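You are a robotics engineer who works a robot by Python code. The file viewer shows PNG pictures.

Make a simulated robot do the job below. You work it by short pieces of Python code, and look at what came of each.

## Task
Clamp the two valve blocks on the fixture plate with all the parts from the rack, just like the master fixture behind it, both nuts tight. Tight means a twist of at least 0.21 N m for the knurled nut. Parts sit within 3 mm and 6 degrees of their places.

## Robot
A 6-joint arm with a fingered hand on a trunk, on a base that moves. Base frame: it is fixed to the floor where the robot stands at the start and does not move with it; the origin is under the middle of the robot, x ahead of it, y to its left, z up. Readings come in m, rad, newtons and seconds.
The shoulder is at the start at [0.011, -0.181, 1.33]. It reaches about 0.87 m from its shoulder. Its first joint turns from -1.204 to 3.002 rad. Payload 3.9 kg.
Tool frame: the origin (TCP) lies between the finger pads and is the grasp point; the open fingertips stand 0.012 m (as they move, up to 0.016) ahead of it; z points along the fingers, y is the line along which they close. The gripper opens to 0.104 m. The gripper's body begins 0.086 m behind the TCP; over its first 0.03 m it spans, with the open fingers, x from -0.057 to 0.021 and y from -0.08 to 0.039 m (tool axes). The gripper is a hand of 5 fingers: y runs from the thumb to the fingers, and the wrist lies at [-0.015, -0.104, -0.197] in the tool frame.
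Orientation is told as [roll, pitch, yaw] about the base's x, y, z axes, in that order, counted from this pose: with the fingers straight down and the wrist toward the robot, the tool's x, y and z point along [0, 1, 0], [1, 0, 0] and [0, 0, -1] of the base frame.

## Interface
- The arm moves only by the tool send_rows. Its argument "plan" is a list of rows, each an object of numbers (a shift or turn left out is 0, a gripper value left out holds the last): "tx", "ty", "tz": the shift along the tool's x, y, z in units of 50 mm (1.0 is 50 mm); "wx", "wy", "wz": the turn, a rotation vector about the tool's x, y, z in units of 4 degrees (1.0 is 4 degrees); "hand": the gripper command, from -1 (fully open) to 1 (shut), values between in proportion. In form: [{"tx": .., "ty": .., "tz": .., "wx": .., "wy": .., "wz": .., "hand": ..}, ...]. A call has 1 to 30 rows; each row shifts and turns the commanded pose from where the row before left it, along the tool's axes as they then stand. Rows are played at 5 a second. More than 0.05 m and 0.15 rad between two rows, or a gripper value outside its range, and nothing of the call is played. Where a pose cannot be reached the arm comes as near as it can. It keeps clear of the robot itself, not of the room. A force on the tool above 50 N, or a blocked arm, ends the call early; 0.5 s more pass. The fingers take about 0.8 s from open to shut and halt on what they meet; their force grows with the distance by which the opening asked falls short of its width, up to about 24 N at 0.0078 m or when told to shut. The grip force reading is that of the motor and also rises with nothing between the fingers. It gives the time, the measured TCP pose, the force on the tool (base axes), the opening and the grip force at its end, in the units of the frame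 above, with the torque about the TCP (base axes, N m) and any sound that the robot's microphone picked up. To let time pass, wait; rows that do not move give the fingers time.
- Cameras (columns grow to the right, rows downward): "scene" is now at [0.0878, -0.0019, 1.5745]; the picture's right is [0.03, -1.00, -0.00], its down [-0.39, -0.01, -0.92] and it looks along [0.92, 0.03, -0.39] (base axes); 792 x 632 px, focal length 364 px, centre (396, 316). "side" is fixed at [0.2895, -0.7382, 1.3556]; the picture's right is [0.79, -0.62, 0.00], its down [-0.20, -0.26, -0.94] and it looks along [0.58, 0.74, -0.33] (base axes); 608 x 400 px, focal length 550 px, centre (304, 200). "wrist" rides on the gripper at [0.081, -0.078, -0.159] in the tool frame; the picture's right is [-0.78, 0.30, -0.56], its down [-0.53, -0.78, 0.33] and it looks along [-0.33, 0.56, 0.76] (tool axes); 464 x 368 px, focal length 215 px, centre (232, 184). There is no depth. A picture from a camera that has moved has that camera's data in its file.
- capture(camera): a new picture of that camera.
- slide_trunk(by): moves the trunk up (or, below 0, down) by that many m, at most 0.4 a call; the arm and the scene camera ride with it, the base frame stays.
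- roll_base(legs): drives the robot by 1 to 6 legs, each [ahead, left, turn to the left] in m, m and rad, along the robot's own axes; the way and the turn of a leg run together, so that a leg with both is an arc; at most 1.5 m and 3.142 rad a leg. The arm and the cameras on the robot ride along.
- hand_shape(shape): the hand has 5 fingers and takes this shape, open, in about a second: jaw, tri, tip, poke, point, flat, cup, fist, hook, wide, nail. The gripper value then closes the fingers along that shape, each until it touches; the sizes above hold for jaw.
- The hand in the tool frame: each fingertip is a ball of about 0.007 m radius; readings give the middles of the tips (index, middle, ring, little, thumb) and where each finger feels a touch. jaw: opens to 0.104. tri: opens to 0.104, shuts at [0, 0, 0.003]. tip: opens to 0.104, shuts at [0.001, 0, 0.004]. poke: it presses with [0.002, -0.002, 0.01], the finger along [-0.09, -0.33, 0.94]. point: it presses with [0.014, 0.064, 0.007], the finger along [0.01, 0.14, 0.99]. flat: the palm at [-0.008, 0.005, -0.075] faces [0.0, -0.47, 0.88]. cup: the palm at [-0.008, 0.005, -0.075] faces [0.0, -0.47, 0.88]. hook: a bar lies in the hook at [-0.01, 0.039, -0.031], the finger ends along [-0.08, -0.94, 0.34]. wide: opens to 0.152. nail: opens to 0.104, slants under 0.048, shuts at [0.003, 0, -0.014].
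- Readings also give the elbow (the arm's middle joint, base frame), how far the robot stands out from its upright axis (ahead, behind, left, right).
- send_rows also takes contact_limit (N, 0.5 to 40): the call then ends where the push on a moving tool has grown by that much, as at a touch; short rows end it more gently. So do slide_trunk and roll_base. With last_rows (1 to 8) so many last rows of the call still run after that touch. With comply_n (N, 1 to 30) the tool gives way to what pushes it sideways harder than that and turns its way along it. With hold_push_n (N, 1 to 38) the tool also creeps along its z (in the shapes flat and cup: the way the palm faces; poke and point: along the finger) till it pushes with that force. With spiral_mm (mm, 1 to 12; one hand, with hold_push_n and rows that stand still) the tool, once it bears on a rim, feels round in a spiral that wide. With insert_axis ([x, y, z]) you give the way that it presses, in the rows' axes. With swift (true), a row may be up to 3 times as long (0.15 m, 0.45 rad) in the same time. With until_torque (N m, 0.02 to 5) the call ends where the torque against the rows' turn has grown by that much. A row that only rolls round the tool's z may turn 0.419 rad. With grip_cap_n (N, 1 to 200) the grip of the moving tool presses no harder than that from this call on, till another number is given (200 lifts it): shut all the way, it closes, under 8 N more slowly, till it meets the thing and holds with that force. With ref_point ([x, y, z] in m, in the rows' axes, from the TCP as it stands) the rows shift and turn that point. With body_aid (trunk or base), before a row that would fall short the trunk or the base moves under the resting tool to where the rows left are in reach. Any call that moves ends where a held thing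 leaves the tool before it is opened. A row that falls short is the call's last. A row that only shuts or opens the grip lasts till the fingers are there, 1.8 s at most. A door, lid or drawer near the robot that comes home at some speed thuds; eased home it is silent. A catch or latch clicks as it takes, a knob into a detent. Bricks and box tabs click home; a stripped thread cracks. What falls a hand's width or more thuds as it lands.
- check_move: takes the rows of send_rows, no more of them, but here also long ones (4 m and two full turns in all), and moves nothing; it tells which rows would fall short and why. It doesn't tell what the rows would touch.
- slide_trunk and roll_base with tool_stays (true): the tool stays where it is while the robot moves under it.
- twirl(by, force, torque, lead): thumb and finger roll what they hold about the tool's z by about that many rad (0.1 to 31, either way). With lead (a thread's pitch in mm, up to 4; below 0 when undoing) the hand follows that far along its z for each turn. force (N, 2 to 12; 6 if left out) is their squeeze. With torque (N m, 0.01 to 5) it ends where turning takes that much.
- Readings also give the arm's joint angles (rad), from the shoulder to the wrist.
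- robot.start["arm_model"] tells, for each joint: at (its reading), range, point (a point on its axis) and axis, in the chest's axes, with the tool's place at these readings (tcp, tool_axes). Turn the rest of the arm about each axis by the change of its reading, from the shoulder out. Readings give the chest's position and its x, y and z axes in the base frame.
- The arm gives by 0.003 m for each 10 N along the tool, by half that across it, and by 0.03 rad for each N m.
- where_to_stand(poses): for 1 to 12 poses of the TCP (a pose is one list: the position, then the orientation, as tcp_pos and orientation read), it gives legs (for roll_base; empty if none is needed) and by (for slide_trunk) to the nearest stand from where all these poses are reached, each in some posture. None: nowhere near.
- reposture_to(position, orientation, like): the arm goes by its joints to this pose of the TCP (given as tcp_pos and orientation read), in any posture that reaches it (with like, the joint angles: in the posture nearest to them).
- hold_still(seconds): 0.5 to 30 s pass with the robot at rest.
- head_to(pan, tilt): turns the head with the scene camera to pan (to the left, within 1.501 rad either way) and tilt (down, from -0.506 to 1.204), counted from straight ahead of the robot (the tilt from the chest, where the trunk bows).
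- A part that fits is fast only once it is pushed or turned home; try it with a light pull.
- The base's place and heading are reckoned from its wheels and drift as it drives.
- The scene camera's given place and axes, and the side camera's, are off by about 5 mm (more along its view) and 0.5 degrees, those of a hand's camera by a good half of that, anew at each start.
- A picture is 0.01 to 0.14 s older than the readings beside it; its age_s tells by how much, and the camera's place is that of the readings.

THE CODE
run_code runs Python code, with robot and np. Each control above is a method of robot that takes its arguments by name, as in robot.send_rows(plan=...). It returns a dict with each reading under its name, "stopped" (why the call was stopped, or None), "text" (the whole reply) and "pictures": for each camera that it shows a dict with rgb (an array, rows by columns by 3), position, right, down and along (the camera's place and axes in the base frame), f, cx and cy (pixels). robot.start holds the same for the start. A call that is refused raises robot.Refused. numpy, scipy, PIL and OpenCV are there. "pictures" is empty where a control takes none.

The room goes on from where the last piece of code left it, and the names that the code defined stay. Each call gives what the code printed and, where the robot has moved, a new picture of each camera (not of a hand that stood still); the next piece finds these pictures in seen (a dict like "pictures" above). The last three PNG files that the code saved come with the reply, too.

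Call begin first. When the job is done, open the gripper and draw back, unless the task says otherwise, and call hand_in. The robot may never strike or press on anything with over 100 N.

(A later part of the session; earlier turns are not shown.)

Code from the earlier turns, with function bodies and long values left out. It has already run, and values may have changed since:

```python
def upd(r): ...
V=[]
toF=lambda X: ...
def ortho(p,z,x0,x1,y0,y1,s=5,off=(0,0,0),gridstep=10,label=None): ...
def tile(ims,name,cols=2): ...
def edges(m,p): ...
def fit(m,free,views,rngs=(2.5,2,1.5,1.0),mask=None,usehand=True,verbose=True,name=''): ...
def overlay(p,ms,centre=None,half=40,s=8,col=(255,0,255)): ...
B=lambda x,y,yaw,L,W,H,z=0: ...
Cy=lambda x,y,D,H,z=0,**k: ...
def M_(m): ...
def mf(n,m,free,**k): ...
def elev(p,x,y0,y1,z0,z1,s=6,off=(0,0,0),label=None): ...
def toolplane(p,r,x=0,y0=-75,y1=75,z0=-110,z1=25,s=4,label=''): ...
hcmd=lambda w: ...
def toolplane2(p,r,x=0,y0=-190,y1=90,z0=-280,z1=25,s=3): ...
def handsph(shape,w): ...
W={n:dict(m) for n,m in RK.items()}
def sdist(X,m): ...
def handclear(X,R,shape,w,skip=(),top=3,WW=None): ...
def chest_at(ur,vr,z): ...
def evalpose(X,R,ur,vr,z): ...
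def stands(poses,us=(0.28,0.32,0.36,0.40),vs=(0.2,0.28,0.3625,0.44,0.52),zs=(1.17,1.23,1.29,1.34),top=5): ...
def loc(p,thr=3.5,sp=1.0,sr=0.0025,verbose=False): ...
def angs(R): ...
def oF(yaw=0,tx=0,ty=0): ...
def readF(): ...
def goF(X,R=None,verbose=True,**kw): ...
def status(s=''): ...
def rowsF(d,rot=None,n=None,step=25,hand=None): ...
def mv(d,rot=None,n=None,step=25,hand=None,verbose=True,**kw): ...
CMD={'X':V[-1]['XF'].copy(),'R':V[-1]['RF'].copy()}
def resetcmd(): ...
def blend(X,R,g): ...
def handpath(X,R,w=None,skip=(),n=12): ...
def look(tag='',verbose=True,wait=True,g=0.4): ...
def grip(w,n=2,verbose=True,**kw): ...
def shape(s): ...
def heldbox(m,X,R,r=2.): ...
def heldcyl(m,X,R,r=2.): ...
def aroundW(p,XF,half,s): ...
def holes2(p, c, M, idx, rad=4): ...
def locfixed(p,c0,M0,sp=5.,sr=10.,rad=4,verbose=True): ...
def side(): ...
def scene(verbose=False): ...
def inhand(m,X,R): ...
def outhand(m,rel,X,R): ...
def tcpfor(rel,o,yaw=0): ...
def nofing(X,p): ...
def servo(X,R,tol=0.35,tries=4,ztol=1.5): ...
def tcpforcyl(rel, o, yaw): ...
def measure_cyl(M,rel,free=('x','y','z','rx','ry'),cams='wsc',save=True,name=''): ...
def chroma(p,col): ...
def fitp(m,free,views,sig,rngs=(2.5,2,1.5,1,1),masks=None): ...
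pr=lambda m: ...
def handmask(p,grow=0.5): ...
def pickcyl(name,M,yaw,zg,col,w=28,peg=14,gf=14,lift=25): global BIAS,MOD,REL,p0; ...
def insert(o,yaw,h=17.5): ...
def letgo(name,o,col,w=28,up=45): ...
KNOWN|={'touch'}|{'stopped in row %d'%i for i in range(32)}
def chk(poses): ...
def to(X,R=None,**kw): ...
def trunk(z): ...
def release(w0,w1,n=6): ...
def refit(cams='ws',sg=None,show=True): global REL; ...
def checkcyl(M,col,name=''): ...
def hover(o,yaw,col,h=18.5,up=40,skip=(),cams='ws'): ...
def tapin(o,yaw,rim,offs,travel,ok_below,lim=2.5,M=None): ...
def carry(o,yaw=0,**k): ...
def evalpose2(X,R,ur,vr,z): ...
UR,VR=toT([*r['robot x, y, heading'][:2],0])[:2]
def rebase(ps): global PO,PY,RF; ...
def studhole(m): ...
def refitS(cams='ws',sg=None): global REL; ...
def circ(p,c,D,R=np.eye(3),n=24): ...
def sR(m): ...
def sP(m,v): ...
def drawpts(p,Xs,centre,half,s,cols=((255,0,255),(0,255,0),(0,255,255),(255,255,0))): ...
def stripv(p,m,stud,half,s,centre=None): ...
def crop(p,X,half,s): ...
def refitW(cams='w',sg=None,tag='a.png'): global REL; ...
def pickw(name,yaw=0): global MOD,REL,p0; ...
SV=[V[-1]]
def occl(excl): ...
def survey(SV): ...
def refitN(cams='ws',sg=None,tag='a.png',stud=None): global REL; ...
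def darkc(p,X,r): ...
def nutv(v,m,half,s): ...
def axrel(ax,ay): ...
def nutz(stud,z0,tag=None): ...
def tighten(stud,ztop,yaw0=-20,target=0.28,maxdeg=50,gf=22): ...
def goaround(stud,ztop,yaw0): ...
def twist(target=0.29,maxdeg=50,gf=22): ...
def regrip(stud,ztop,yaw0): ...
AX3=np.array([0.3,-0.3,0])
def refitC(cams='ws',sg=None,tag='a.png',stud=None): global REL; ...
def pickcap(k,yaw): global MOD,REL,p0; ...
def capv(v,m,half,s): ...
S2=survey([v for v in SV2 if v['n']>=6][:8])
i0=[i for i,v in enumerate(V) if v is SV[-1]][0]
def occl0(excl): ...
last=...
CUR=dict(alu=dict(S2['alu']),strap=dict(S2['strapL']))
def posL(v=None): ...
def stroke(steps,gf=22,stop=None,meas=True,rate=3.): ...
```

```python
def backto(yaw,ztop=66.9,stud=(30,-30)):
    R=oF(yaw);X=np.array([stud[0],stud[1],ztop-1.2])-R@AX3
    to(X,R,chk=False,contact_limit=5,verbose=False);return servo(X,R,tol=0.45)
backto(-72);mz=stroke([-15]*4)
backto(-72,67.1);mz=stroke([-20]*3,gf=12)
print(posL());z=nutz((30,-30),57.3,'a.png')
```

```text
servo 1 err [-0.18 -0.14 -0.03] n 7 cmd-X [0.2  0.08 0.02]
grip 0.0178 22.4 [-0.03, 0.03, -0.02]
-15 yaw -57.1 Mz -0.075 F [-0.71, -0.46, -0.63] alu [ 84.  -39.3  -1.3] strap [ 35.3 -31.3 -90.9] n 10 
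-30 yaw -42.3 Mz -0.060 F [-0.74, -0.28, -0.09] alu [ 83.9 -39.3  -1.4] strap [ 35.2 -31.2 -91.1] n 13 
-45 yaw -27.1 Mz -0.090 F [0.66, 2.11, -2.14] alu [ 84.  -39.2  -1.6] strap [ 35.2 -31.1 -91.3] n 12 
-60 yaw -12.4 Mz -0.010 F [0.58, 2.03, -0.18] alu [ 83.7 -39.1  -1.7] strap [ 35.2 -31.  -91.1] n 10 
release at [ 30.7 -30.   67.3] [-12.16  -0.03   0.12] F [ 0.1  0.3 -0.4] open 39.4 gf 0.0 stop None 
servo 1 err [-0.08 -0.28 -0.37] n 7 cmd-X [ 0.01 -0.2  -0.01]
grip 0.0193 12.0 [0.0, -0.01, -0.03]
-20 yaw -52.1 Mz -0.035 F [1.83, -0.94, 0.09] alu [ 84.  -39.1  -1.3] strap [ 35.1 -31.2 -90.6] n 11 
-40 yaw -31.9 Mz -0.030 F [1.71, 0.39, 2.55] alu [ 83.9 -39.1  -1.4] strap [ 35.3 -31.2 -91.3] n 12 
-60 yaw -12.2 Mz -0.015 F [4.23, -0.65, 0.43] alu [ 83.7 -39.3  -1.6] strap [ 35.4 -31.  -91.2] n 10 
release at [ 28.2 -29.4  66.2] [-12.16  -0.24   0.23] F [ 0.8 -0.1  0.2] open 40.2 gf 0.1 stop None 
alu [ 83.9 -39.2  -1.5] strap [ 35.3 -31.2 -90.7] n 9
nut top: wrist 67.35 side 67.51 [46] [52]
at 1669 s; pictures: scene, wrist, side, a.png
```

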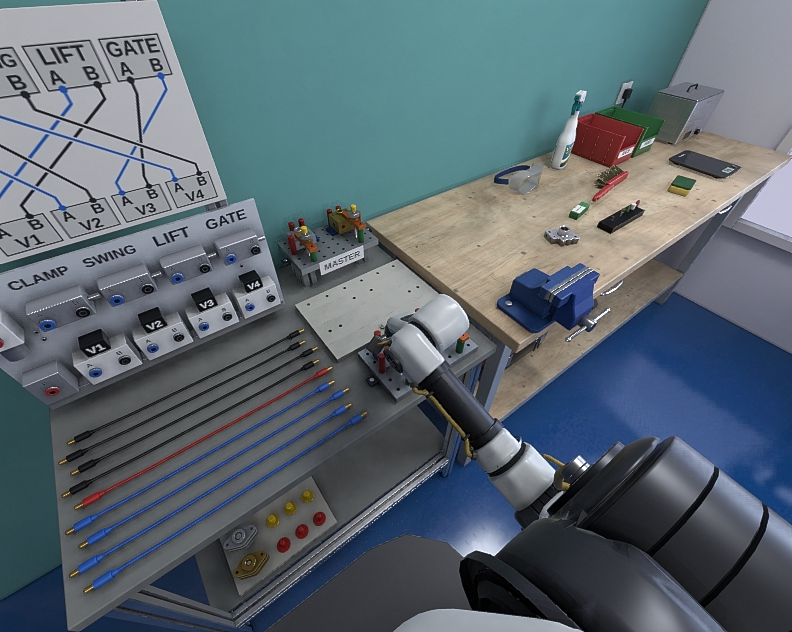

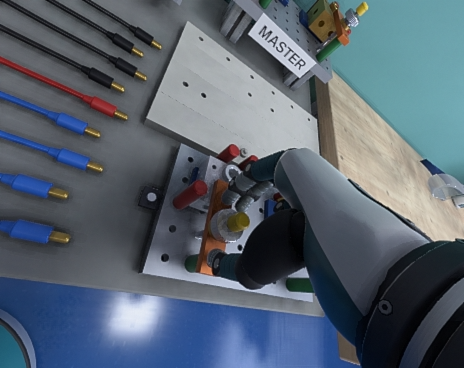

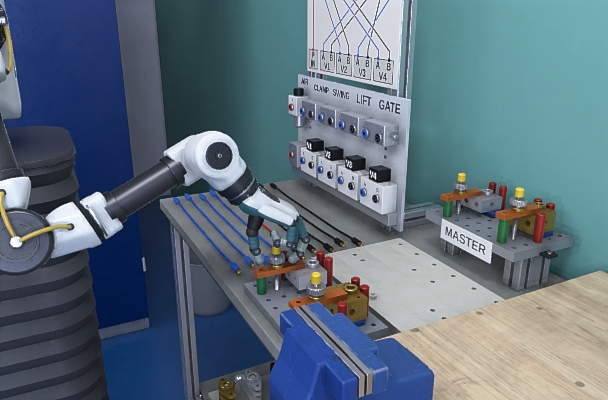

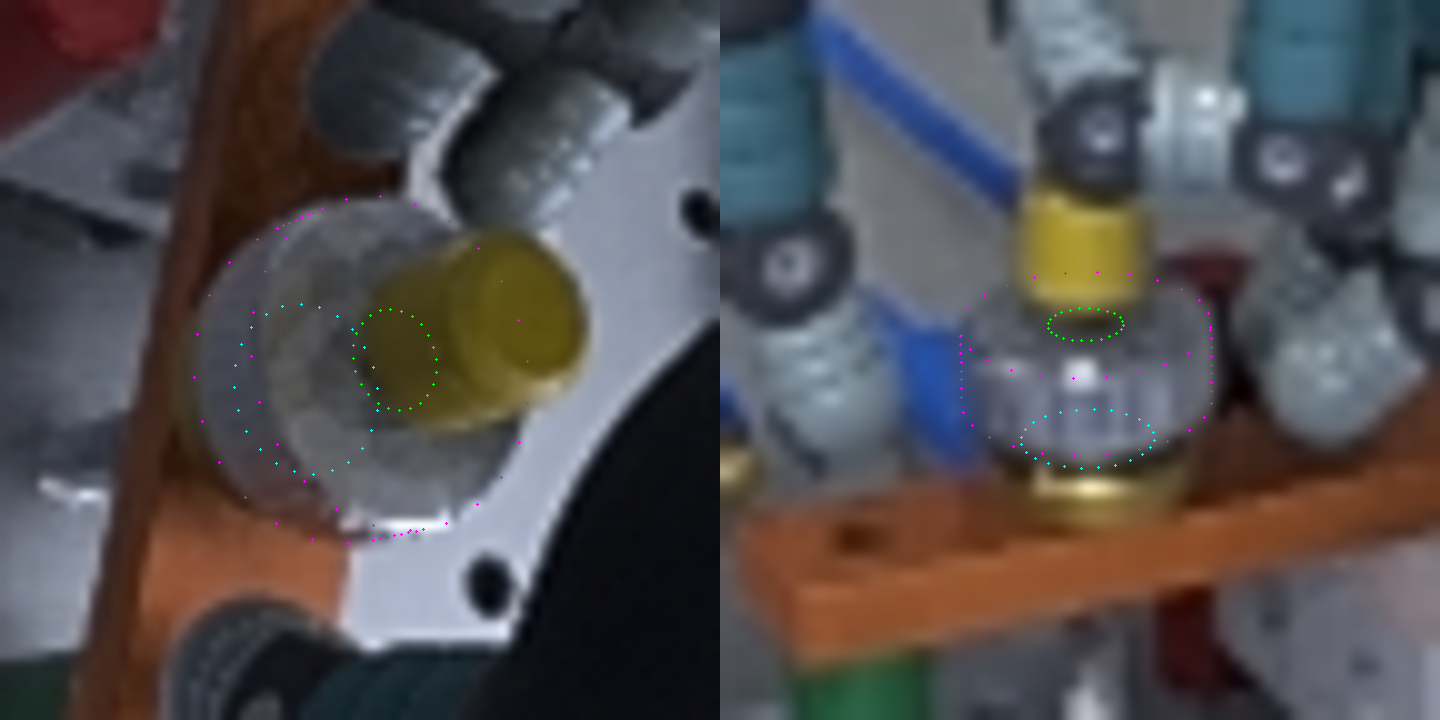

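```python
r=upd(robot.hold_still(seconds=0.5));status();resetcmd();p=look(g=0.7);print(posL(p))
W['alu'].update(x=83.9,y=-39.2,yaw=-1.5);W['strapL'].update(x=35.3,y=-31.1,yaw=-91.2)
to(CMD['X']+[0,0,58],oF(-25),step=6,chk=False,contact_limit=5)
to([60,-85,130],step=15,verbose=False)
shape('tip');resetcmd()
r=grip(2,n=4)
for yaw in (0,-20,-45,-70,-90):
    for X in ((84,-86,33),(84,-78,33),(-10,-60,47),(-10,-50,47)):
        print(yaw,X,handclear(np.array(X,float),oF(yaw),'tip',2,top=3),np.round(evalpose(np.array(X,float),oF(yaw),UR,VR,1.335)[:2],2))
```

```text
at [ 28.1 -29.4  66.2] [-12.16  -0.24   0.23] F [-0.3  0.1  0.3] open 40.2 gf 0.1 stop None 
loc n 10 e 0.06 corr [ 0.2  0.7  0.9 -0.6 -0.2 -2. ] tcpF [ 29.1  -29.99  66.71] ang [-12.3   -0.27   0.11]
alu [ 83.9 -39.3  -1.5] strap [ 35.3 -31.3 -90.8] n 10
to [ 28.8 -29.8 124.6] m=False clear=None at [ 29.9 -29.4 122.3] [-24.59   0.08   0.03] F [-0.3  0.5 -0.3] open 40.2 gf 0.1 stop None 
grip at [ 60.8 -84.1 129.5] [-24.54   0.25   0.27] F [ 0.1 -0.   0. ] open 2.2 gf 0.1 stop None 
   tips [[1.7, 2.5, 3.0], [-9.6, -4.3, -46.6], [-0.4, -12.0, 2.6]]
0 (84, -86, 33) [(8.4, 'alu', 'index'), (9.7, 'pin1', 'index'), (12.2, 'padL', 'index')] [0.87 0.04]
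0 (84, -78, 33) [(0.4, 'alu', 'index'), (2.5, 'pin1', 'index'), (12.2, 'padL', 'index')] [0.86 0.05]
0 (-10, -60, 47) [(7.6, 'nutL', 'index'), (11.2, 'capL', 'index'), (11.2, 'strapL', 'index')] [0.49 0.08]
0 (-10, -50, 47) [(-0.4, 'nutL', 'index'), (1.3, 'strapL', 'index'), (2.4, 'capL', 'index')] [0.48 0.08]
-20 (84, -86, 33) [(4.3, 'alu', 'thumb'), (12.5, 'padL', 'thumb'), (19.1, 'pin1', 'index')] [0.81 0.04]
-20 (84, -78, 33) [(-3.1, 'alu', 'thumb'), (11.5, 'pin1', 'index'), (12.2, 'padL', 'index')] [0.79 0.04]
-20 (-10, -60, 47) [(9.6, 'strapL', 'thumb'), (16.7, 'gL', 'thumb'), (16.7, 'nutL', 'index')] [0.49 0.08]
-20 (-10, -50, 47) [(1.0, 'strapL', 'thumb'), (7.5, 'gL', 'index'), (7.6, 'nutL', 'index')] [0.48 0.08]
-45 (84, -86, 33) [(-0.1, 'alu', 'thumb'), (12.5, 'padL', 'thumb'), (19.4, 'strapL', 'thumb')] [0.67 0.04]
-45 (84, -78, 33) [(-7.3, 'alu', 'thumb'), (11.8, 'strapL', 'thumb'), (12.2, 'padL', 'index')] [0.65 0.04]
-45 (-10, -60, 47) [(5.0, 'strapL', 'thumb'), (13.0, 'gL', 'thumb'), (27.3, 'nutL', 'index')] [0.55 0.08]
-45 (-10, -50, 47) [(-2.5, 'strapL', 'thumb'), (5.6, 'gL', 'thumb'), (19.3, 'nutL', 'index')] [0.55 0.08]
-70 (84, -86, 33) [(-2.1, 'alu', 'thumb'), (12.5, 'padL', 'thumb'), (15.3, 'strapL', 'thumb')] [0.52 0.04]
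-70 (84, -78, 33) [(-8.1, 'alu', 'thumb'), (7.9, 'strapL', 'thumb'), (12.2, 'padL', 'index')] [0.52 0.04]
-70 (-10, -60, 47) [(1.4, 'strapL', 'thumb'), (9.3, 'gL', 'thumb'), (22.8, 'nutL', 'thumb')] [0.37 0.07]
-70 (-10, -50, 47) [(-6.2, 'strapL', 'thumb'), (2.1, 'gL', 'thumb'), (21.5, 'nutL', 'thumb')] [0.37 0.07]
-90 (84, -86, 33) [(-2.6, 'alu', 'thumb'), (12.5, 'padL', 'thumb'), (15.0, 'strapL', 'thumb')] [0.38 0.04]
-90 (84, -78, 33) [(-8.1, 'alu', 'thumb'), (7.8, 'strapL', 'thumb'), (9.5, 'aluB', 'thumb')] [0.37 0.04]
-90 (-10, -60, 47) [(0.8, 'strapL', 'thumb'), (7.1, 'gL', 'thumb'), (15.1, 'nutL', 'thumb')] [0.21 0.06]
-90 (-10, -50, 47) [(-7.2, 'strapL', 'thumb'), (-0.2, 'gL', 'thumb'), (14.5, 'nutL', 'thumb')] [0.21 0.06]
at 1682 s; pictures: scene, wrist, side
```

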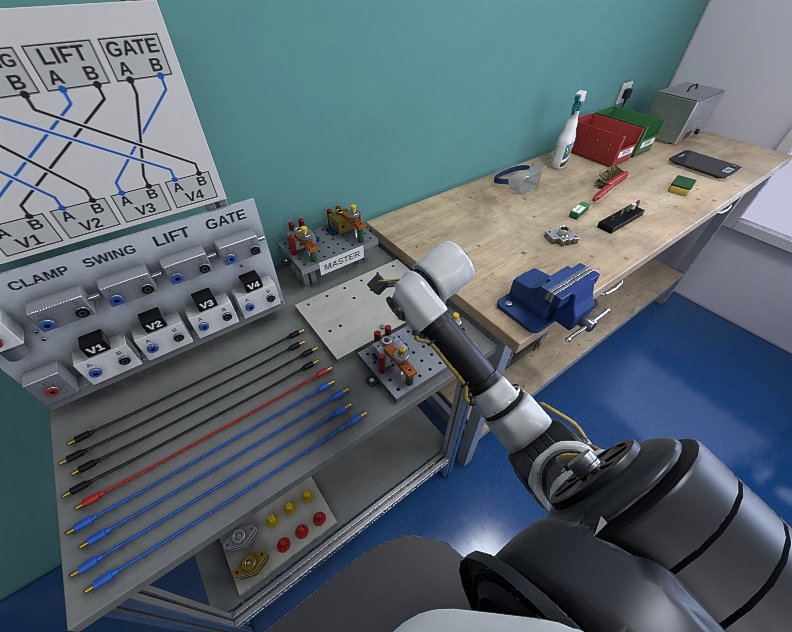

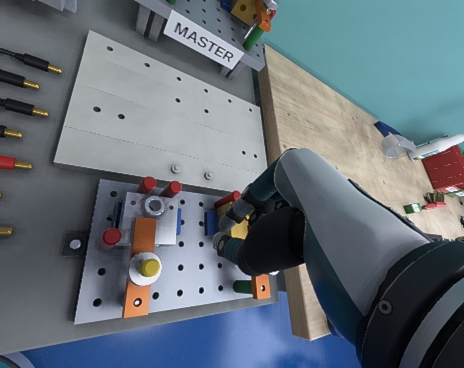

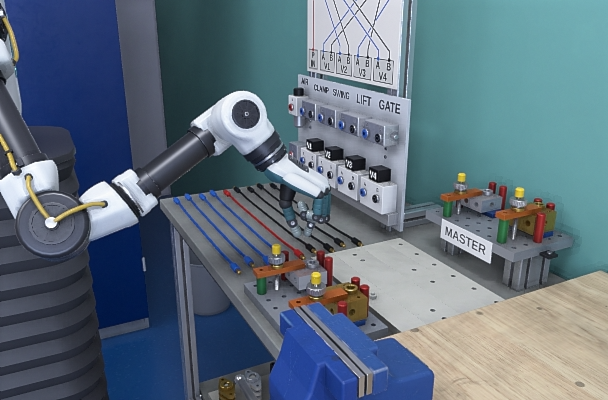

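```python
r=grip(7,n=4);R=oF(-15)
print(handclear(np.array([88,-80,32.]),R,'tip',7,top=4))
to([88,-93,80],R,step=12,verbose=False);look(verbose=False)
to([88,-93,32],R,step=6,contact_limit=4);p=servo(np.array([88,-93,32.]),R,tol=0.8,tries=2);print(posL(p))
r=to([88,-74,32],R,chk=False,step=0.8,contact_limit=4);print(r.get('touch'))
q=upd(robot.hold_still(seconds=0.8));status();p=look(g=1);print(posL(p))
resetcmd();to(CMD['X']+[0,-10,0],chk=False,step=3,verbose=False);to(CMD['X']+[0,0,60],step=8,chk=False,contact_limit=5,verbose=False)
p=look();print(posL(p))
tile([ortho(p,36,40,135,-85,15,s=7)],'a.png',1)
```

```text
grip at [ 60.8 -84.1 129.5] [-24.54   0.25   0.27] F [ 0.1  0.  -0.1] open 6.5 gf 0.1 stop None 
   tips [[1.4, 9.8, 3.9], [-9.6, -4.3, -46.6], [-0.3, -11.0, 3.0]]
[(-0.7, 'alu', 'thumb'), (9.9, 'pin1', 'index'), (11.2, 'padL', 'index'), (21.2, 'plate', 'index')]
to [ 88. -93.  32.] m=0.73 clear=(11.5, 'alu', 'thumb') at [ 88.5 -93.7  32.4] [-14.91   0.25   0.05] F [-0.2 -0.9 -0.1] open 6.5 gf 0.0 stop None 
servo 1 err [ 0.03 -0.72 -0.36] n 16 cmd-X [ 0.06 -0.08 -0.01]
alu [ 84.  -39.4  -1.2] strap [ 35.4 -30.9 -91.4] n 16
to [ 88. -74.  32.] m=False clear=None at [ 89.4 -78.1  29.9] [-14.97  -0.49  -0.05] F [-0.2 -3.6  1. ] open 6.2 gf 0.1 stop stopped in row 24: the force on the tool changed by as much as was asked; the commanded pose now lies on the row's line, as far along as the tool got 
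[None, None, None, None, [0.0059, -0.0174, -0.0054]]
 at [ 89.7 -78.3  29.9] [-14.97  -0.49  -0.05] F [ 0.9 -4.3  0.3] open 8.6 gf 0.0 stop None 
loc n 14 e 0.05 corr [ 0.1  0.5  0.9 -0.3 -0.5 -3.1] tcpF [ 89.03 -77.43  31.82] ang [-15.09  -0.49  -0.04]
alu [ 84.2 -37.1  -0.5] strap [ 35.3 -30.2 -90. ] n 14
loc n 23 e 0.06 corr [-0.1  0.5  1.2 -0.7  2.  -1.7] tcpF [ 88.76 -85.93  92.77] ang [-15.18  -0.45  -0.02]
alu [ 84.4 -37.3  -0.4] strap [ 35.5 -30.4 -90.1] n 23
at 1701 s; pictures: scene, wrist, side, a.png
```

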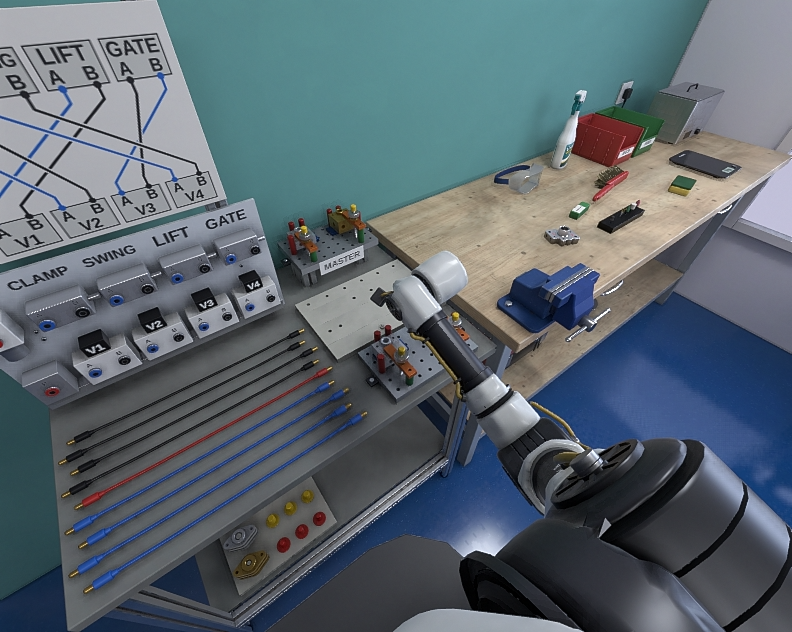

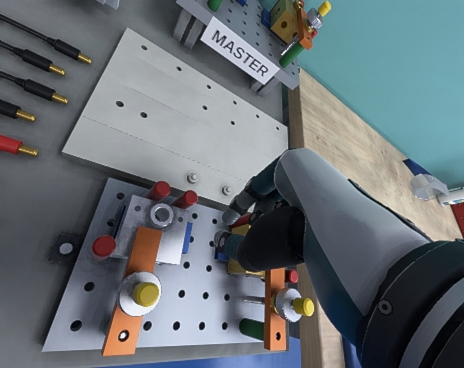

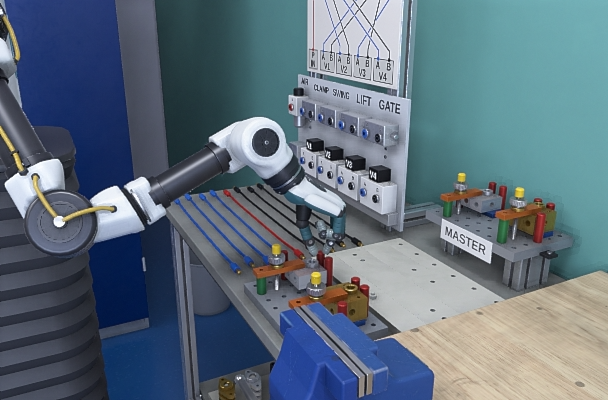

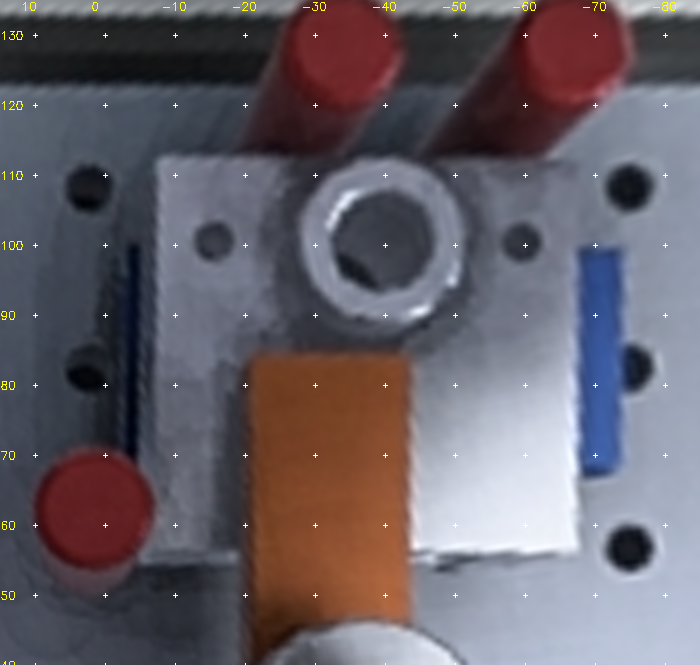

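```python
W['alu'].update(x=84.4,y=-37.3,yaw=-0.4);W['strapL'].update(x=35.5,y=-30.4,yaw=-90.1)
R=oF(-10);X=np.array([-17,-62,46.])
print(handclear(X,R,'tip',7,top=3),handclear(X+[0,13,0],R,'tip',7,top=4),chk([(X+[0,0,60],R),(X,R),(X+[0,16,0],R)])['text'][:150])
to([40,-100,125],R,step=12,verbose=False)
to(X+[0,-8,62],R,step=12);look(verbose=False)
to(X,R,step=6,contact_limit=4);p=servo(X,R,tol=0.8,tries=2);print(posL(p))
r=to(X+[0,17,0],R,chk=False,step=0.7,contact_limit=2.2);print(r.get('touch'))
q=upd(robot.hold_still(seconds=0.8));status();p=look(g=1);print(posL(p))
resetcmd();to(CMD['X']+[0,-12,0],chk=False,step=3,verbose=False);to(CMD['X']+[0,0,70],step=8,chk=False,contact_limit=5,verbose=False)
p=look();print(posL(p))
```

```text
[(15.5, 'strapL', 'index'), (16.6, 'nutL', 'index'), (19.0, 'gL', 'index')] [(2.5, 'strapL', 'index'), (6.1, 'nutL', 'index'), (6.4, 'gL', 'index'), (9.3, 'capL', 'index')] every row is in reach
fingertips at the last pose, as now bent (base frame): [[0.758, -0.012, 0.909], [0.741, -0.017, 0.96], [0.733, -0.031, 0.968], [
to [-17. -70. 108.] m=0.34 clear=(43.4, 'capL', 'index') at [-17.1 -70.3 107. ] [-9.75  0.14 -0.2 ] F [ 0.4 -0.1  0.1] open 7.1 gf 0.0 stop None 
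to [-17. -62.  46.] m=0.36 clear=(15.5, 'strapL', 'index') at [-16.8 -62.1  44.5] [-9.75  0.14 -0.2 ] F [-0.  -0.5  0. ] open 7.1 gf 0.2 stop None 
servo 0 err [ 0.31  0.27 -0.09] n 13 cmd-X [ 0.03 -0.02 -0.22]
alu [ 83.8 -37.2  -0.7] strap [ 35.5 -30.3 -90. ] n 13
to [-17. -45.  46.] m=False clear=None at [-17.  -44.6  45.9] [-9.75  0.14 -0.2 ] F [-0.9 -1.   0.4] open 7.2 gf 0.1 stop None 
[[0.0072, 0.0113, 0.0023], None, None, None, None]
 at [-16.8 -44.5  45.9] [-9.75  0.14 -0.2 ] F [-0.4 -1.9  0.2] open 4.5 gf 0.2 stop None 
loc n 9 e 0.05 corr [ 1.   0.5  1.  -1.9 -1.7 -1.4] tcpF [-16.02 -44.53  45.67] ang [-9.95  0.15 -0.31]
alu [ 83.9 -37.2  -0.3] strap [ 35.6 -29.5 -91.1] n 9
loc n 17 e 0.05 corr [-0.5 -0.3  0.8 -2.6 -3.  -2.2] tcpF [-16.59 -55.5  114.98] ang [-9.94  0.16 -0.28]
alu [ 84.1 -37.4  -0.2] strap [ 35.4 -29.7 -90.9] n 17
at 1721 s; pictures: scene, wrist, side
```

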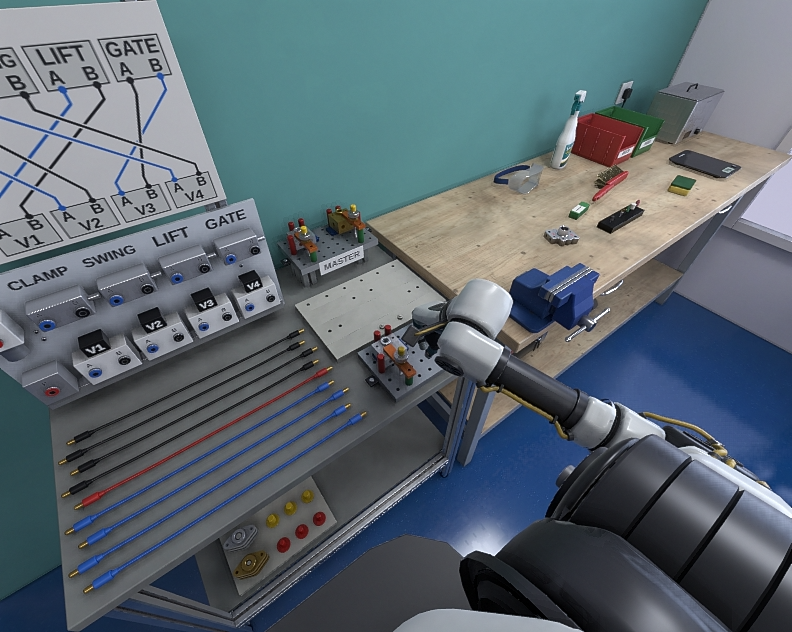

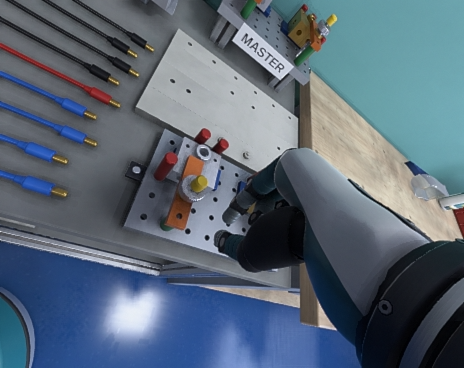

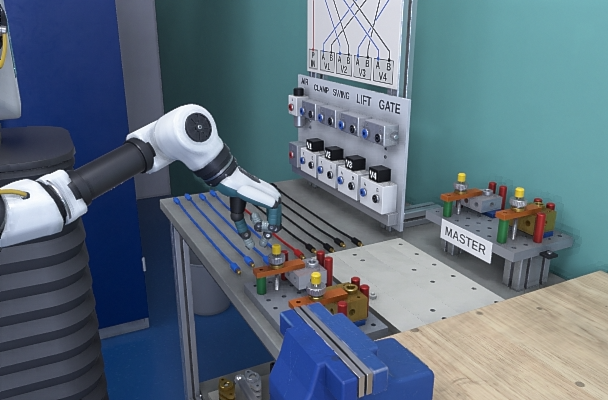

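```python
W['strapL'].update(x=35.4,y=-29.7,yaw=-91)
to([20,-45,128],oF(-15),step=12,verbose=False)
shape('tri');resetcmd()
to([30,-30,125],oF(-14),step=12,w=42,verbose=False)
p=goaround((30,-30),67.2,-14)
mz=stroke([20]*3,gf=14,rate=4)
backto(-14,67.0);mz=stroke([20]*3,gf=22,rate=4,stop=lambda m:m>0.25)
print(posL())
```

```text
[(5.7, 'nutL', 'thumb'), (10.2, 'strapL', 'index'), (12.7, 'washL', 'thumb'), (14.5, 'gL', 'thumb')]
servo 0 err [-0.63  0.43 -0.67] n 9 cmd-X [-0.16  0.02 -0.19]
to [ 30.2 -30.4  66. ] m=False clear=None at [ 30.3 -30.9  66.7] [-14.22  -0.25  -0.05] F [-0.4 -0.4 -0.4] open 42.4 gf 0.1 stop None 
servo 1 err [0.04 0.26 0.27] n 10 cmd-X [-0.04  0.2   0.05]
grip 0.022 9.9 [-0.03, 0.01, 0.01]
20 yaw -34.0 Mz 0.035 F [0.01, -1.05, 1.59] alu [ 84.4 -37.3  -0.1] strap [ 35.4 -30.1 -90.9] n 13 
40 yaw -53.5 Mz 0.055 F [-1.7, -0.06, 1.27] alu [ 84.3 -37.3   0. ] strap [ 35.2 -30.2 -90.7] n 11 
60 yaw -73.8 Mz 0.075 F [-1.7, 0.01, -0.22] alu [ 84.1 -37.3  -0.2] strap [ 35.  -29.9 -90.9] n 7 
release at [ 31.2 -31.4  64.6] [-73.81   0.16  -0.13] F [-0.3 -0.2 -0. ] open 42.0 gf 0.1 stop None 
servo 1 err [ 0.2  -0.22  0.08] n 10 cmd-X [-0.04  0.2  -0.01]
grip 0.022 15.1 [0.02, 0.05, 0.03]
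20 yaw -33.8 Mz 0.085 F [1.34, 0.57, 0.38] alu [ 84.3 -37.4  -0.1] strap [ 35.5 -30.1 -91.3] n 12 
40 yaw -53.7 Mz 0.100 F [-0.3, -0.43, 0.95] alu [ 84.3 -37.5   0.1] strap [ 35.2 -30.4 -90.5] n 11 
60 yaw -73.7 Mz 0.135 F [2.25, -0.83, -0.29] alu [ 84.  -37.5  -0.2] strap [ 34.9 -30.  -90.9] n 6 
release at [ 28.3 -29.1  65.9] [-73.81   0.06   0.02] F [ 0.6 -0.2 -0.2] open 42.2 gf 0.0 stop None 
alu [ 84.1 -37.4  -0.1] strap [ 35.  -29.9 -90.8] n 6
at 1758 s; pictures: scene, wrist, side
```

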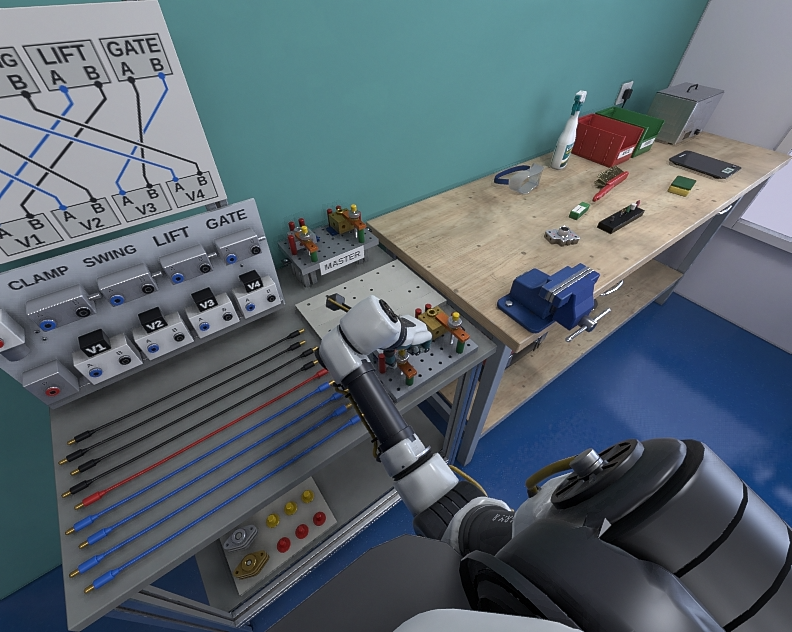

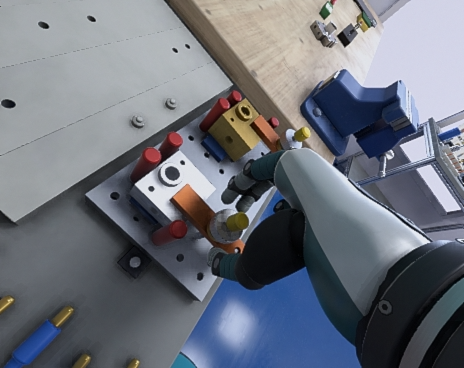

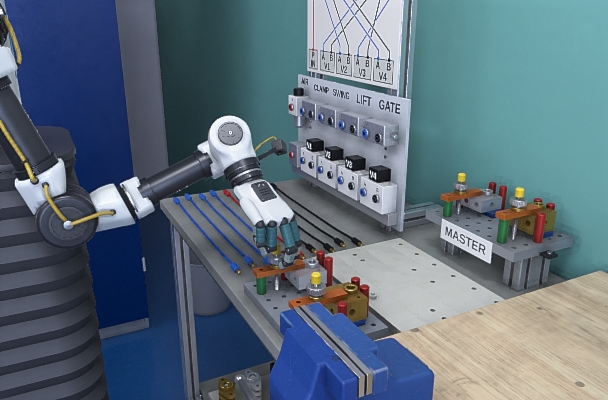

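```python
backto(-14,66.8);mz=stroke([20,20,10,10],gf=22,rate=4,stop=lambda m:m>0.31)
if mz<0.31:
    backto(-14,66.8);mz=stroke([15,8,6,6,6,6,6,6],gf=22,rate=4,stop=lambda m:m>0.315)
print(posL());z=nutz((30,-30),56.8,'a.png')
```

```text
servo 2 err [-0.14 -0.28  0.15] n 9 cmd-X [-0.05 -0.09  0.03]
grip 0.0212 22.0 [0.01, -0.02, 0.1]
20 yaw -33.9 Mz 0.180 F [-0.84, -0.53, 0.22] alu [ 84.3 -37.7   0.1] strap [ 35.5 -30.3 -91.7] n 12 
40 yaw -53.7 Mz 0.205 F [-2.41, 0.74, -0.28] alu [ 84.3 -37.8   0.2] strap [ 35.1 -30.4 -90.8] n 10 
50 yaw -63.6 Mz 0.235 F [-2.73, 1.2, -0.26] alu [ 84.1 -37.7  -0.2] strap [ 35.  -30.3 -90.9] n 7 
60 yaw -73.8 Mz 0.230 F [-4.4, 0.81, -0.33] alu [ 84.4 -37.8  -0.3] strap [ 35.2 -30.4 -91. ] n 5 
release at [ 29.2 -31.2  65.5] [-73.75  -0.17  -0.05] F [-1.1 -0.2  0.2] open 42.3 gf 0.1 stop None 
servo 2 err [-0.09 -0.14  0.16] n 8 cmd-X [-0.06 -0.08  0.06]
grip 0.0207 22.0 [-0.03, -0.03, -0.08]
15 yaw -28.5 Mz 0.190 F [1.4, 1.65, 0.01] alu [ 84.2 -37.8  -0.2] strap [ 35.1 -30.1 -91.6] n 12 
23 yaw -36.0 Mz 0.270 F [2.11, 2.9, 0.27] alu [ 84.3 -37.8  -0.1] strap [ 35.3 -30.3 -91.8] n 11 
29 yaw -42.4 Mz 0.290 F [2.03, 2.01, 0.65] alu [ 84.2 -37.9  -0.4] strap [ 35.1 -30.4 -91.7] n 13 
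35 yaw -48.4 Mz 0.340 F [2.23, 1.98, -0.01] alu [ 84.  -38.1  -0.2] strap [ 35.  -30.4 -91.6] n 10 
release at [ 30.5 -30.3  65.5] [-48.95   0.29   0.1 ] F [ 0.4  0.3 -0.2] open 41.9 gf 0.0 stop None 
alu [ 84.  -38.1  -0.4] strap [ 34.8 -29.9 -92. ] n 12
nut top: wrist 66.65 side 67.03 [45] [45]
at 1794 s; pictures: scene, wrist, side, a.png
```

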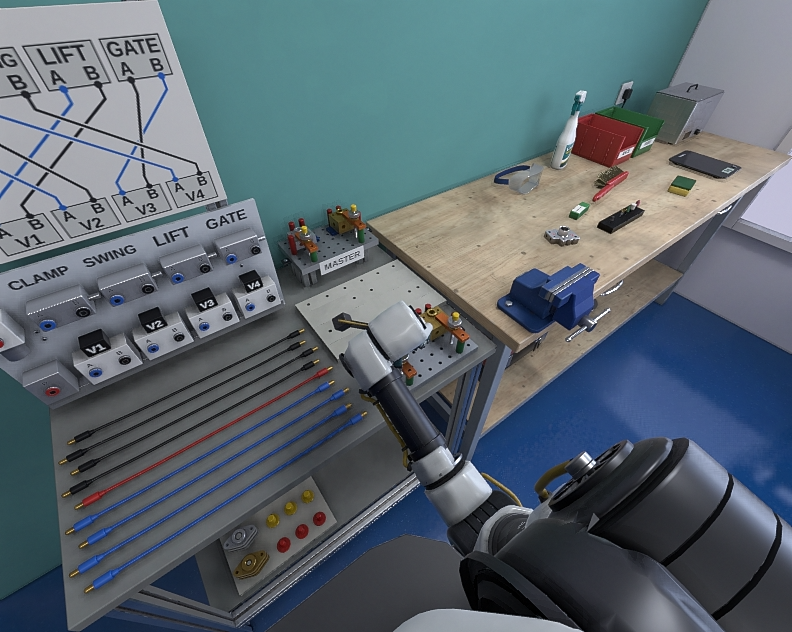

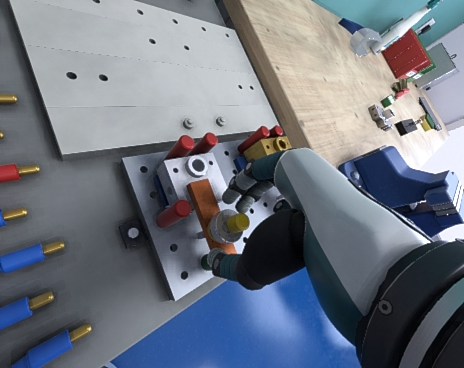

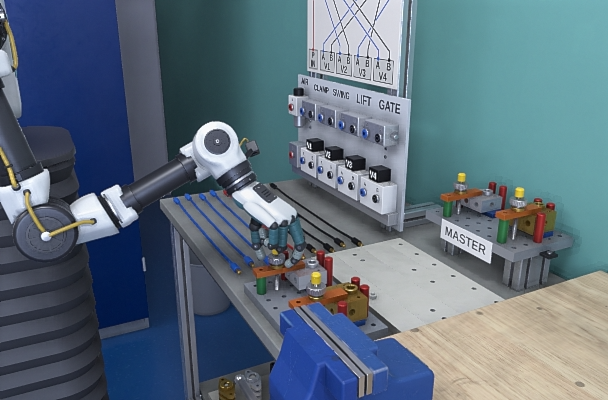

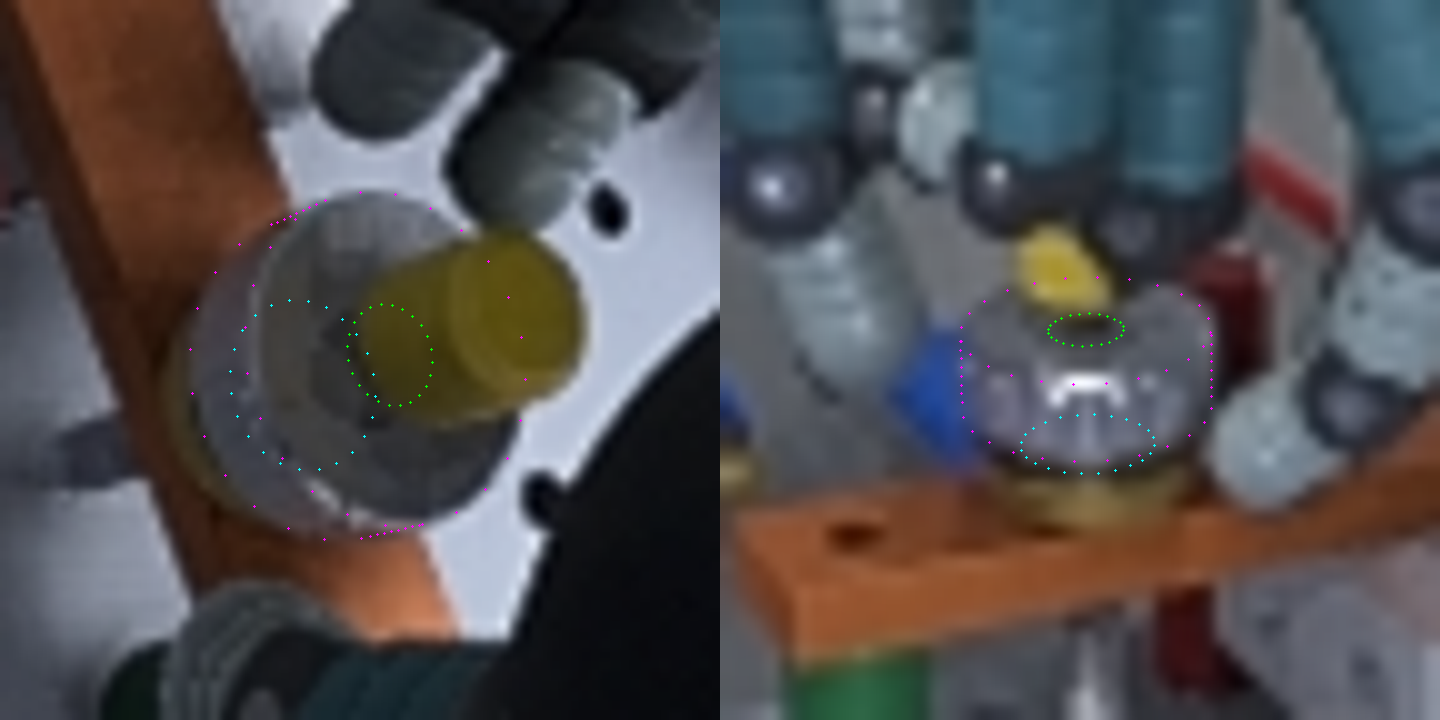

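```python
to(CMD['X']+[0,0,60],step=6,chk=False,contact_limit=5,verbose=False)
to([30,-100,138],oF(-30),step=15,verbose=False)
to([30,-180,138],oF(-20),step=15)
p=goaround((30,-180),78.8,-20)
mz=stroke([10,5,4,4,4,4,4,4],gf=22,rate=4,meas=False,stop=lambda m:m>0.315)
p=look(g=0);z=nutz((30,-180),68.8,'a.png')
to(CMD['X']+[0,0,62],step=6,chk=False,contact_limit=5)
```

```text
to [  30. -180.  138.] m=0.5 clear=(31.2, 'capR', 'middle') at [  29.2 -180.5  138.8] [-19.95  -0.36   0.19] F [-0.  -0.8 -0.4] open 42.2 gf 0.1 stop None 
[(5.7, 'nutR', 'thumb'), (9.8, 'strapR', 'index'), (12.4, 'washR', 'thumb'), (13.0, 'pin5', 'middle')]
servo 1 err [0.16 0.42 0.56] n 21 cmd-X [ 0.23 -0.01  0.17]
to [  30.2 -180.4   77.6] m=False clear=None at [  30.5 -179.2   77.5] [-19.84   0.18  -0.19] F [0.1 0.4 0.6] open 42.2 gf 0.1 stop None 
servo 1 err [-0.25  0.01 -0.37] n 21 cmd-X [ 0.05  0.05 -0.18]
grip 0.0234 16.7 [0.0, 0.03, -0.05]
10 yaw -29.8 Mz 0.100 F [-2.81, 2.7, -0.23]  
15 yaw -34.5 Mz 0.245 F [-0.65, 2.24, 0.04]  
19 yaw -38.2 Mz 0.305 F [-1.52, 2.1, -0.24]  
23 yaw -42.2 Mz 0.275 F [-2.08, 2.0, 0.11]  
27 yaw -46.6 Mz 0.100 F [3.31, 4.11, -0.01]  
31 yaw -50.8 Mz -0.040 F [3.84, 5.08, 0.19]  
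35 yaw -55.1 Mz -0.080 F [3.9, 5.54, -0.25]  
39 yaw -58.6 Mz -0.065 F [5.61, 5.72, -0.12]  
release at [  33.6 -177.    78.6] [-58.86  -0.06   0.1 ] F [ 0.2  0.2 -0.2] open 41.1 gf 0.1 stop None 
loc n 13 e 0.04 corr [-1.6 -0.4  1.4  0.9 -0.9 -2.2] tcpF [  33.45 -176.9    78.47] ang [-58.89   0.04  -0.01]
nut top: wrist 79.16 side 78.68 [43] [44]
to [  33.5 -177.   140.5] m=False clear=None at [  31.4 -179.1  139.2] [-58.74  -0.16   0.04] F [-0.2  0.1 -0.6] open 41.2 gf 0.0 stop None
at 1827 s; pictures: scene, wrist, side, a.png
```

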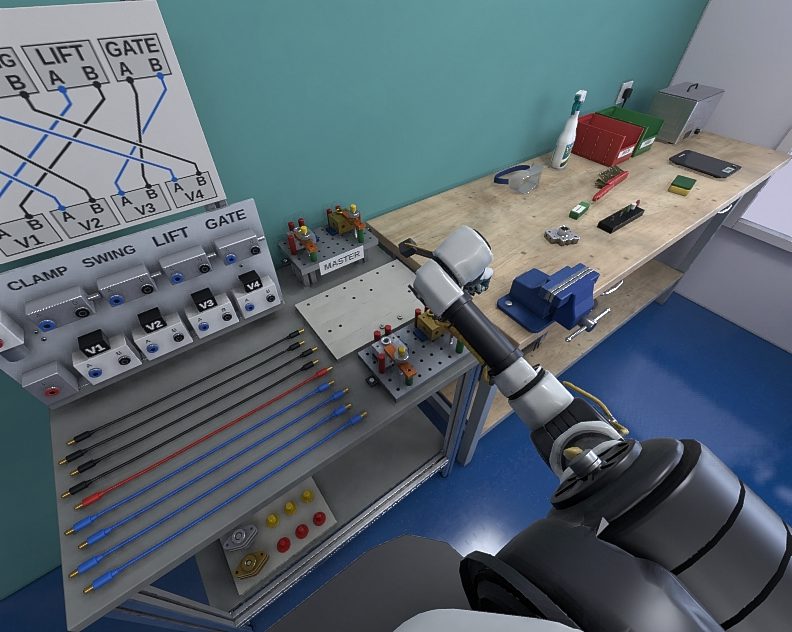

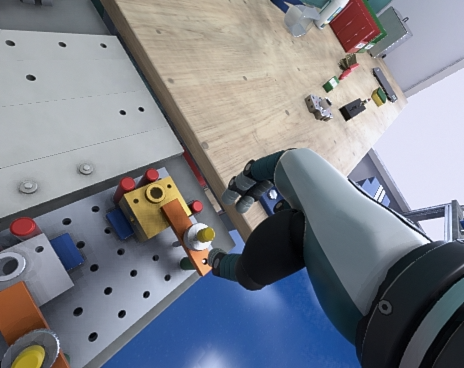

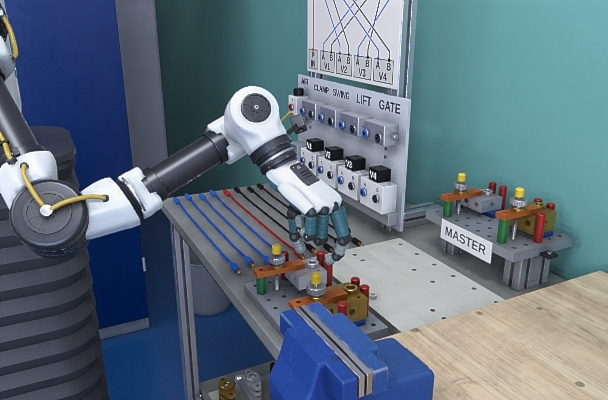

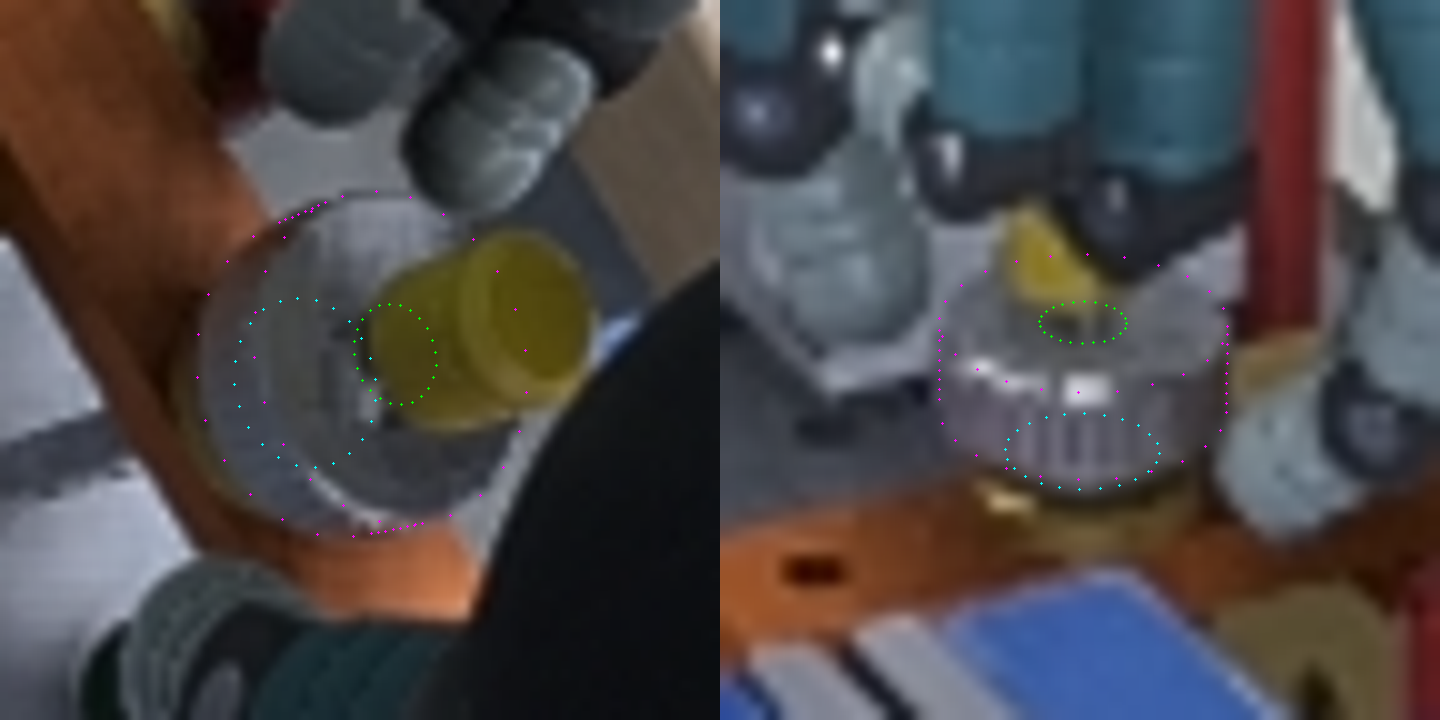

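```python
resetcmd();look(g=0.7)
to([30,-180,138],oF(-20),step=12,verbose=False)
p=goaround((30,-180),78.8,-20)
logR2=twist(0.27,30)
release(23,42);resetcmd();p=look(g=0.7);z=nutz((30,-180),68.8,'a.png')
to(CMD['X']+[0,0,62],step=6,chk=False,contact_limit=5)
```

```text
loc n 15 e 0.04 corr [-2.   0.4  2.  -0.6 -0.6 -1.4] tcpF [  30.37 -180.2   139.62] ang [-58.9   -0.04  -0.02]
[(5.7, 'nutR', 'thumb'), (9.8, 'strapR', 'index'), (12.4, 'washR', 'thumb'), (13.0, 'pin5', 'middle')]
servo 1 err [-0.23 -0.33  0.68] n 22 cmd-X [-0.01  0.03  0.  ]
to [  30.2 -180.4   77.6] m=False clear=None at [  31.3 -181.4   76.1] [-19.55  -0.24   0.02] F [ 0.6 -0.4 -0.4] open 41.2 gf 0.0 stop None 
servo 2 err [-0.37  0.15  0.09] n 21 cmd-X [-0.15 -0.12  0.06]
free moment [ 0.    -0.005  0.005]
grip at [  29.8 -180.2   77.6] [-20.07   0.14   0.38] F [-0.7 -0.   0.1] open 19.9 gf 21.7 stop None 
   tips [[9.3, 18.2, 4.2], [-9.7, 16.9, 4.6], [-1.0, -19.3, 3.0]]
[[0.0085, 0.0141, 0.004], [-0.0066, 0.0129, 0.0043], None, None, [0.0008, -0.0135, 0.0033]] [0.01, -0.02, 0.03]
3 yaw -22.6 Mz 0.045 F [-2.9  1.   0.6] gf 21.6 tips [[9.3, 18.2], [-9.7, 16.9], [-1.0, -19.3]] 
6 yaw -25.7 Mz 0.102 F [-3.1  0.5  0.7] gf 21.7 tips [[9.3, 17.4], [-9.7, 16.9], [-2.3, -19.2]] 
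9 yaw -28.8 Mz 0.013 F [-1.2  2.6  0.2] gf 22.3 tips [[9.4, 15.2], [-10.5, 16.8], [1.7, -19.1]] 
12 yaw -32.0 Mz 0.013 F [ 1.3  2.3 -0. ] gf 22.5 tips [[7.9, 15.6], [-9.0, 18.3], [-1.5, -19.3]] 
15 yaw -34.8 Mz 0.053 F [ 2.4  3.2 -0.1] gf 21.3 tips [[7.9, 15.6], [-7.8, 17.6], [-1.5, -19.0]] 
18 yaw -37.5 Mz 0.138 F [1.2 4.8 0. ] gf 22.2 tips [[10.2, 16.1], [-8.9, 18.0], [-0.6, -18.7]] 
21 yaw -40.6 Mz 0.227 F [1.  4.4 0. ] gf 22.5 tips [[8.7, 15.2], [-9.2, 18.2], [-0.6, -18.7]] 
22.5 yaw -41.7 Mz 0.283 F [1.  4.4 0. ] gf 22.2 tips [[9.6, 15.7], [-9.3, 17.6], [0.1, -19.5]] 
release at [  30.4 -180.1   76.2] [-41.67   0.4    0.02] F [ 0.2  0.4 -0.3] open 41.9 gf 0.1 stop None 
loc n 17 e 0.05 corr [-1.3  0.2  0.9  1.4 -0.7 -1.6] tcpF [  30.18 -179.98   77.09] ang [-41.82   0.54   0.04]
nut top: wrist 79.05 side 78.71 [41] [51]
to [  30.2 -180.   138.8] m=False clear=None at [  30.7 -180.7  138.1] [-42.24   0.43   0.3 ] F [-0.4 -0.6 -0.2] open 42.9 gf 0.0 stop None
at 1868 s; pictures: scene, wrist, side, a.png
```

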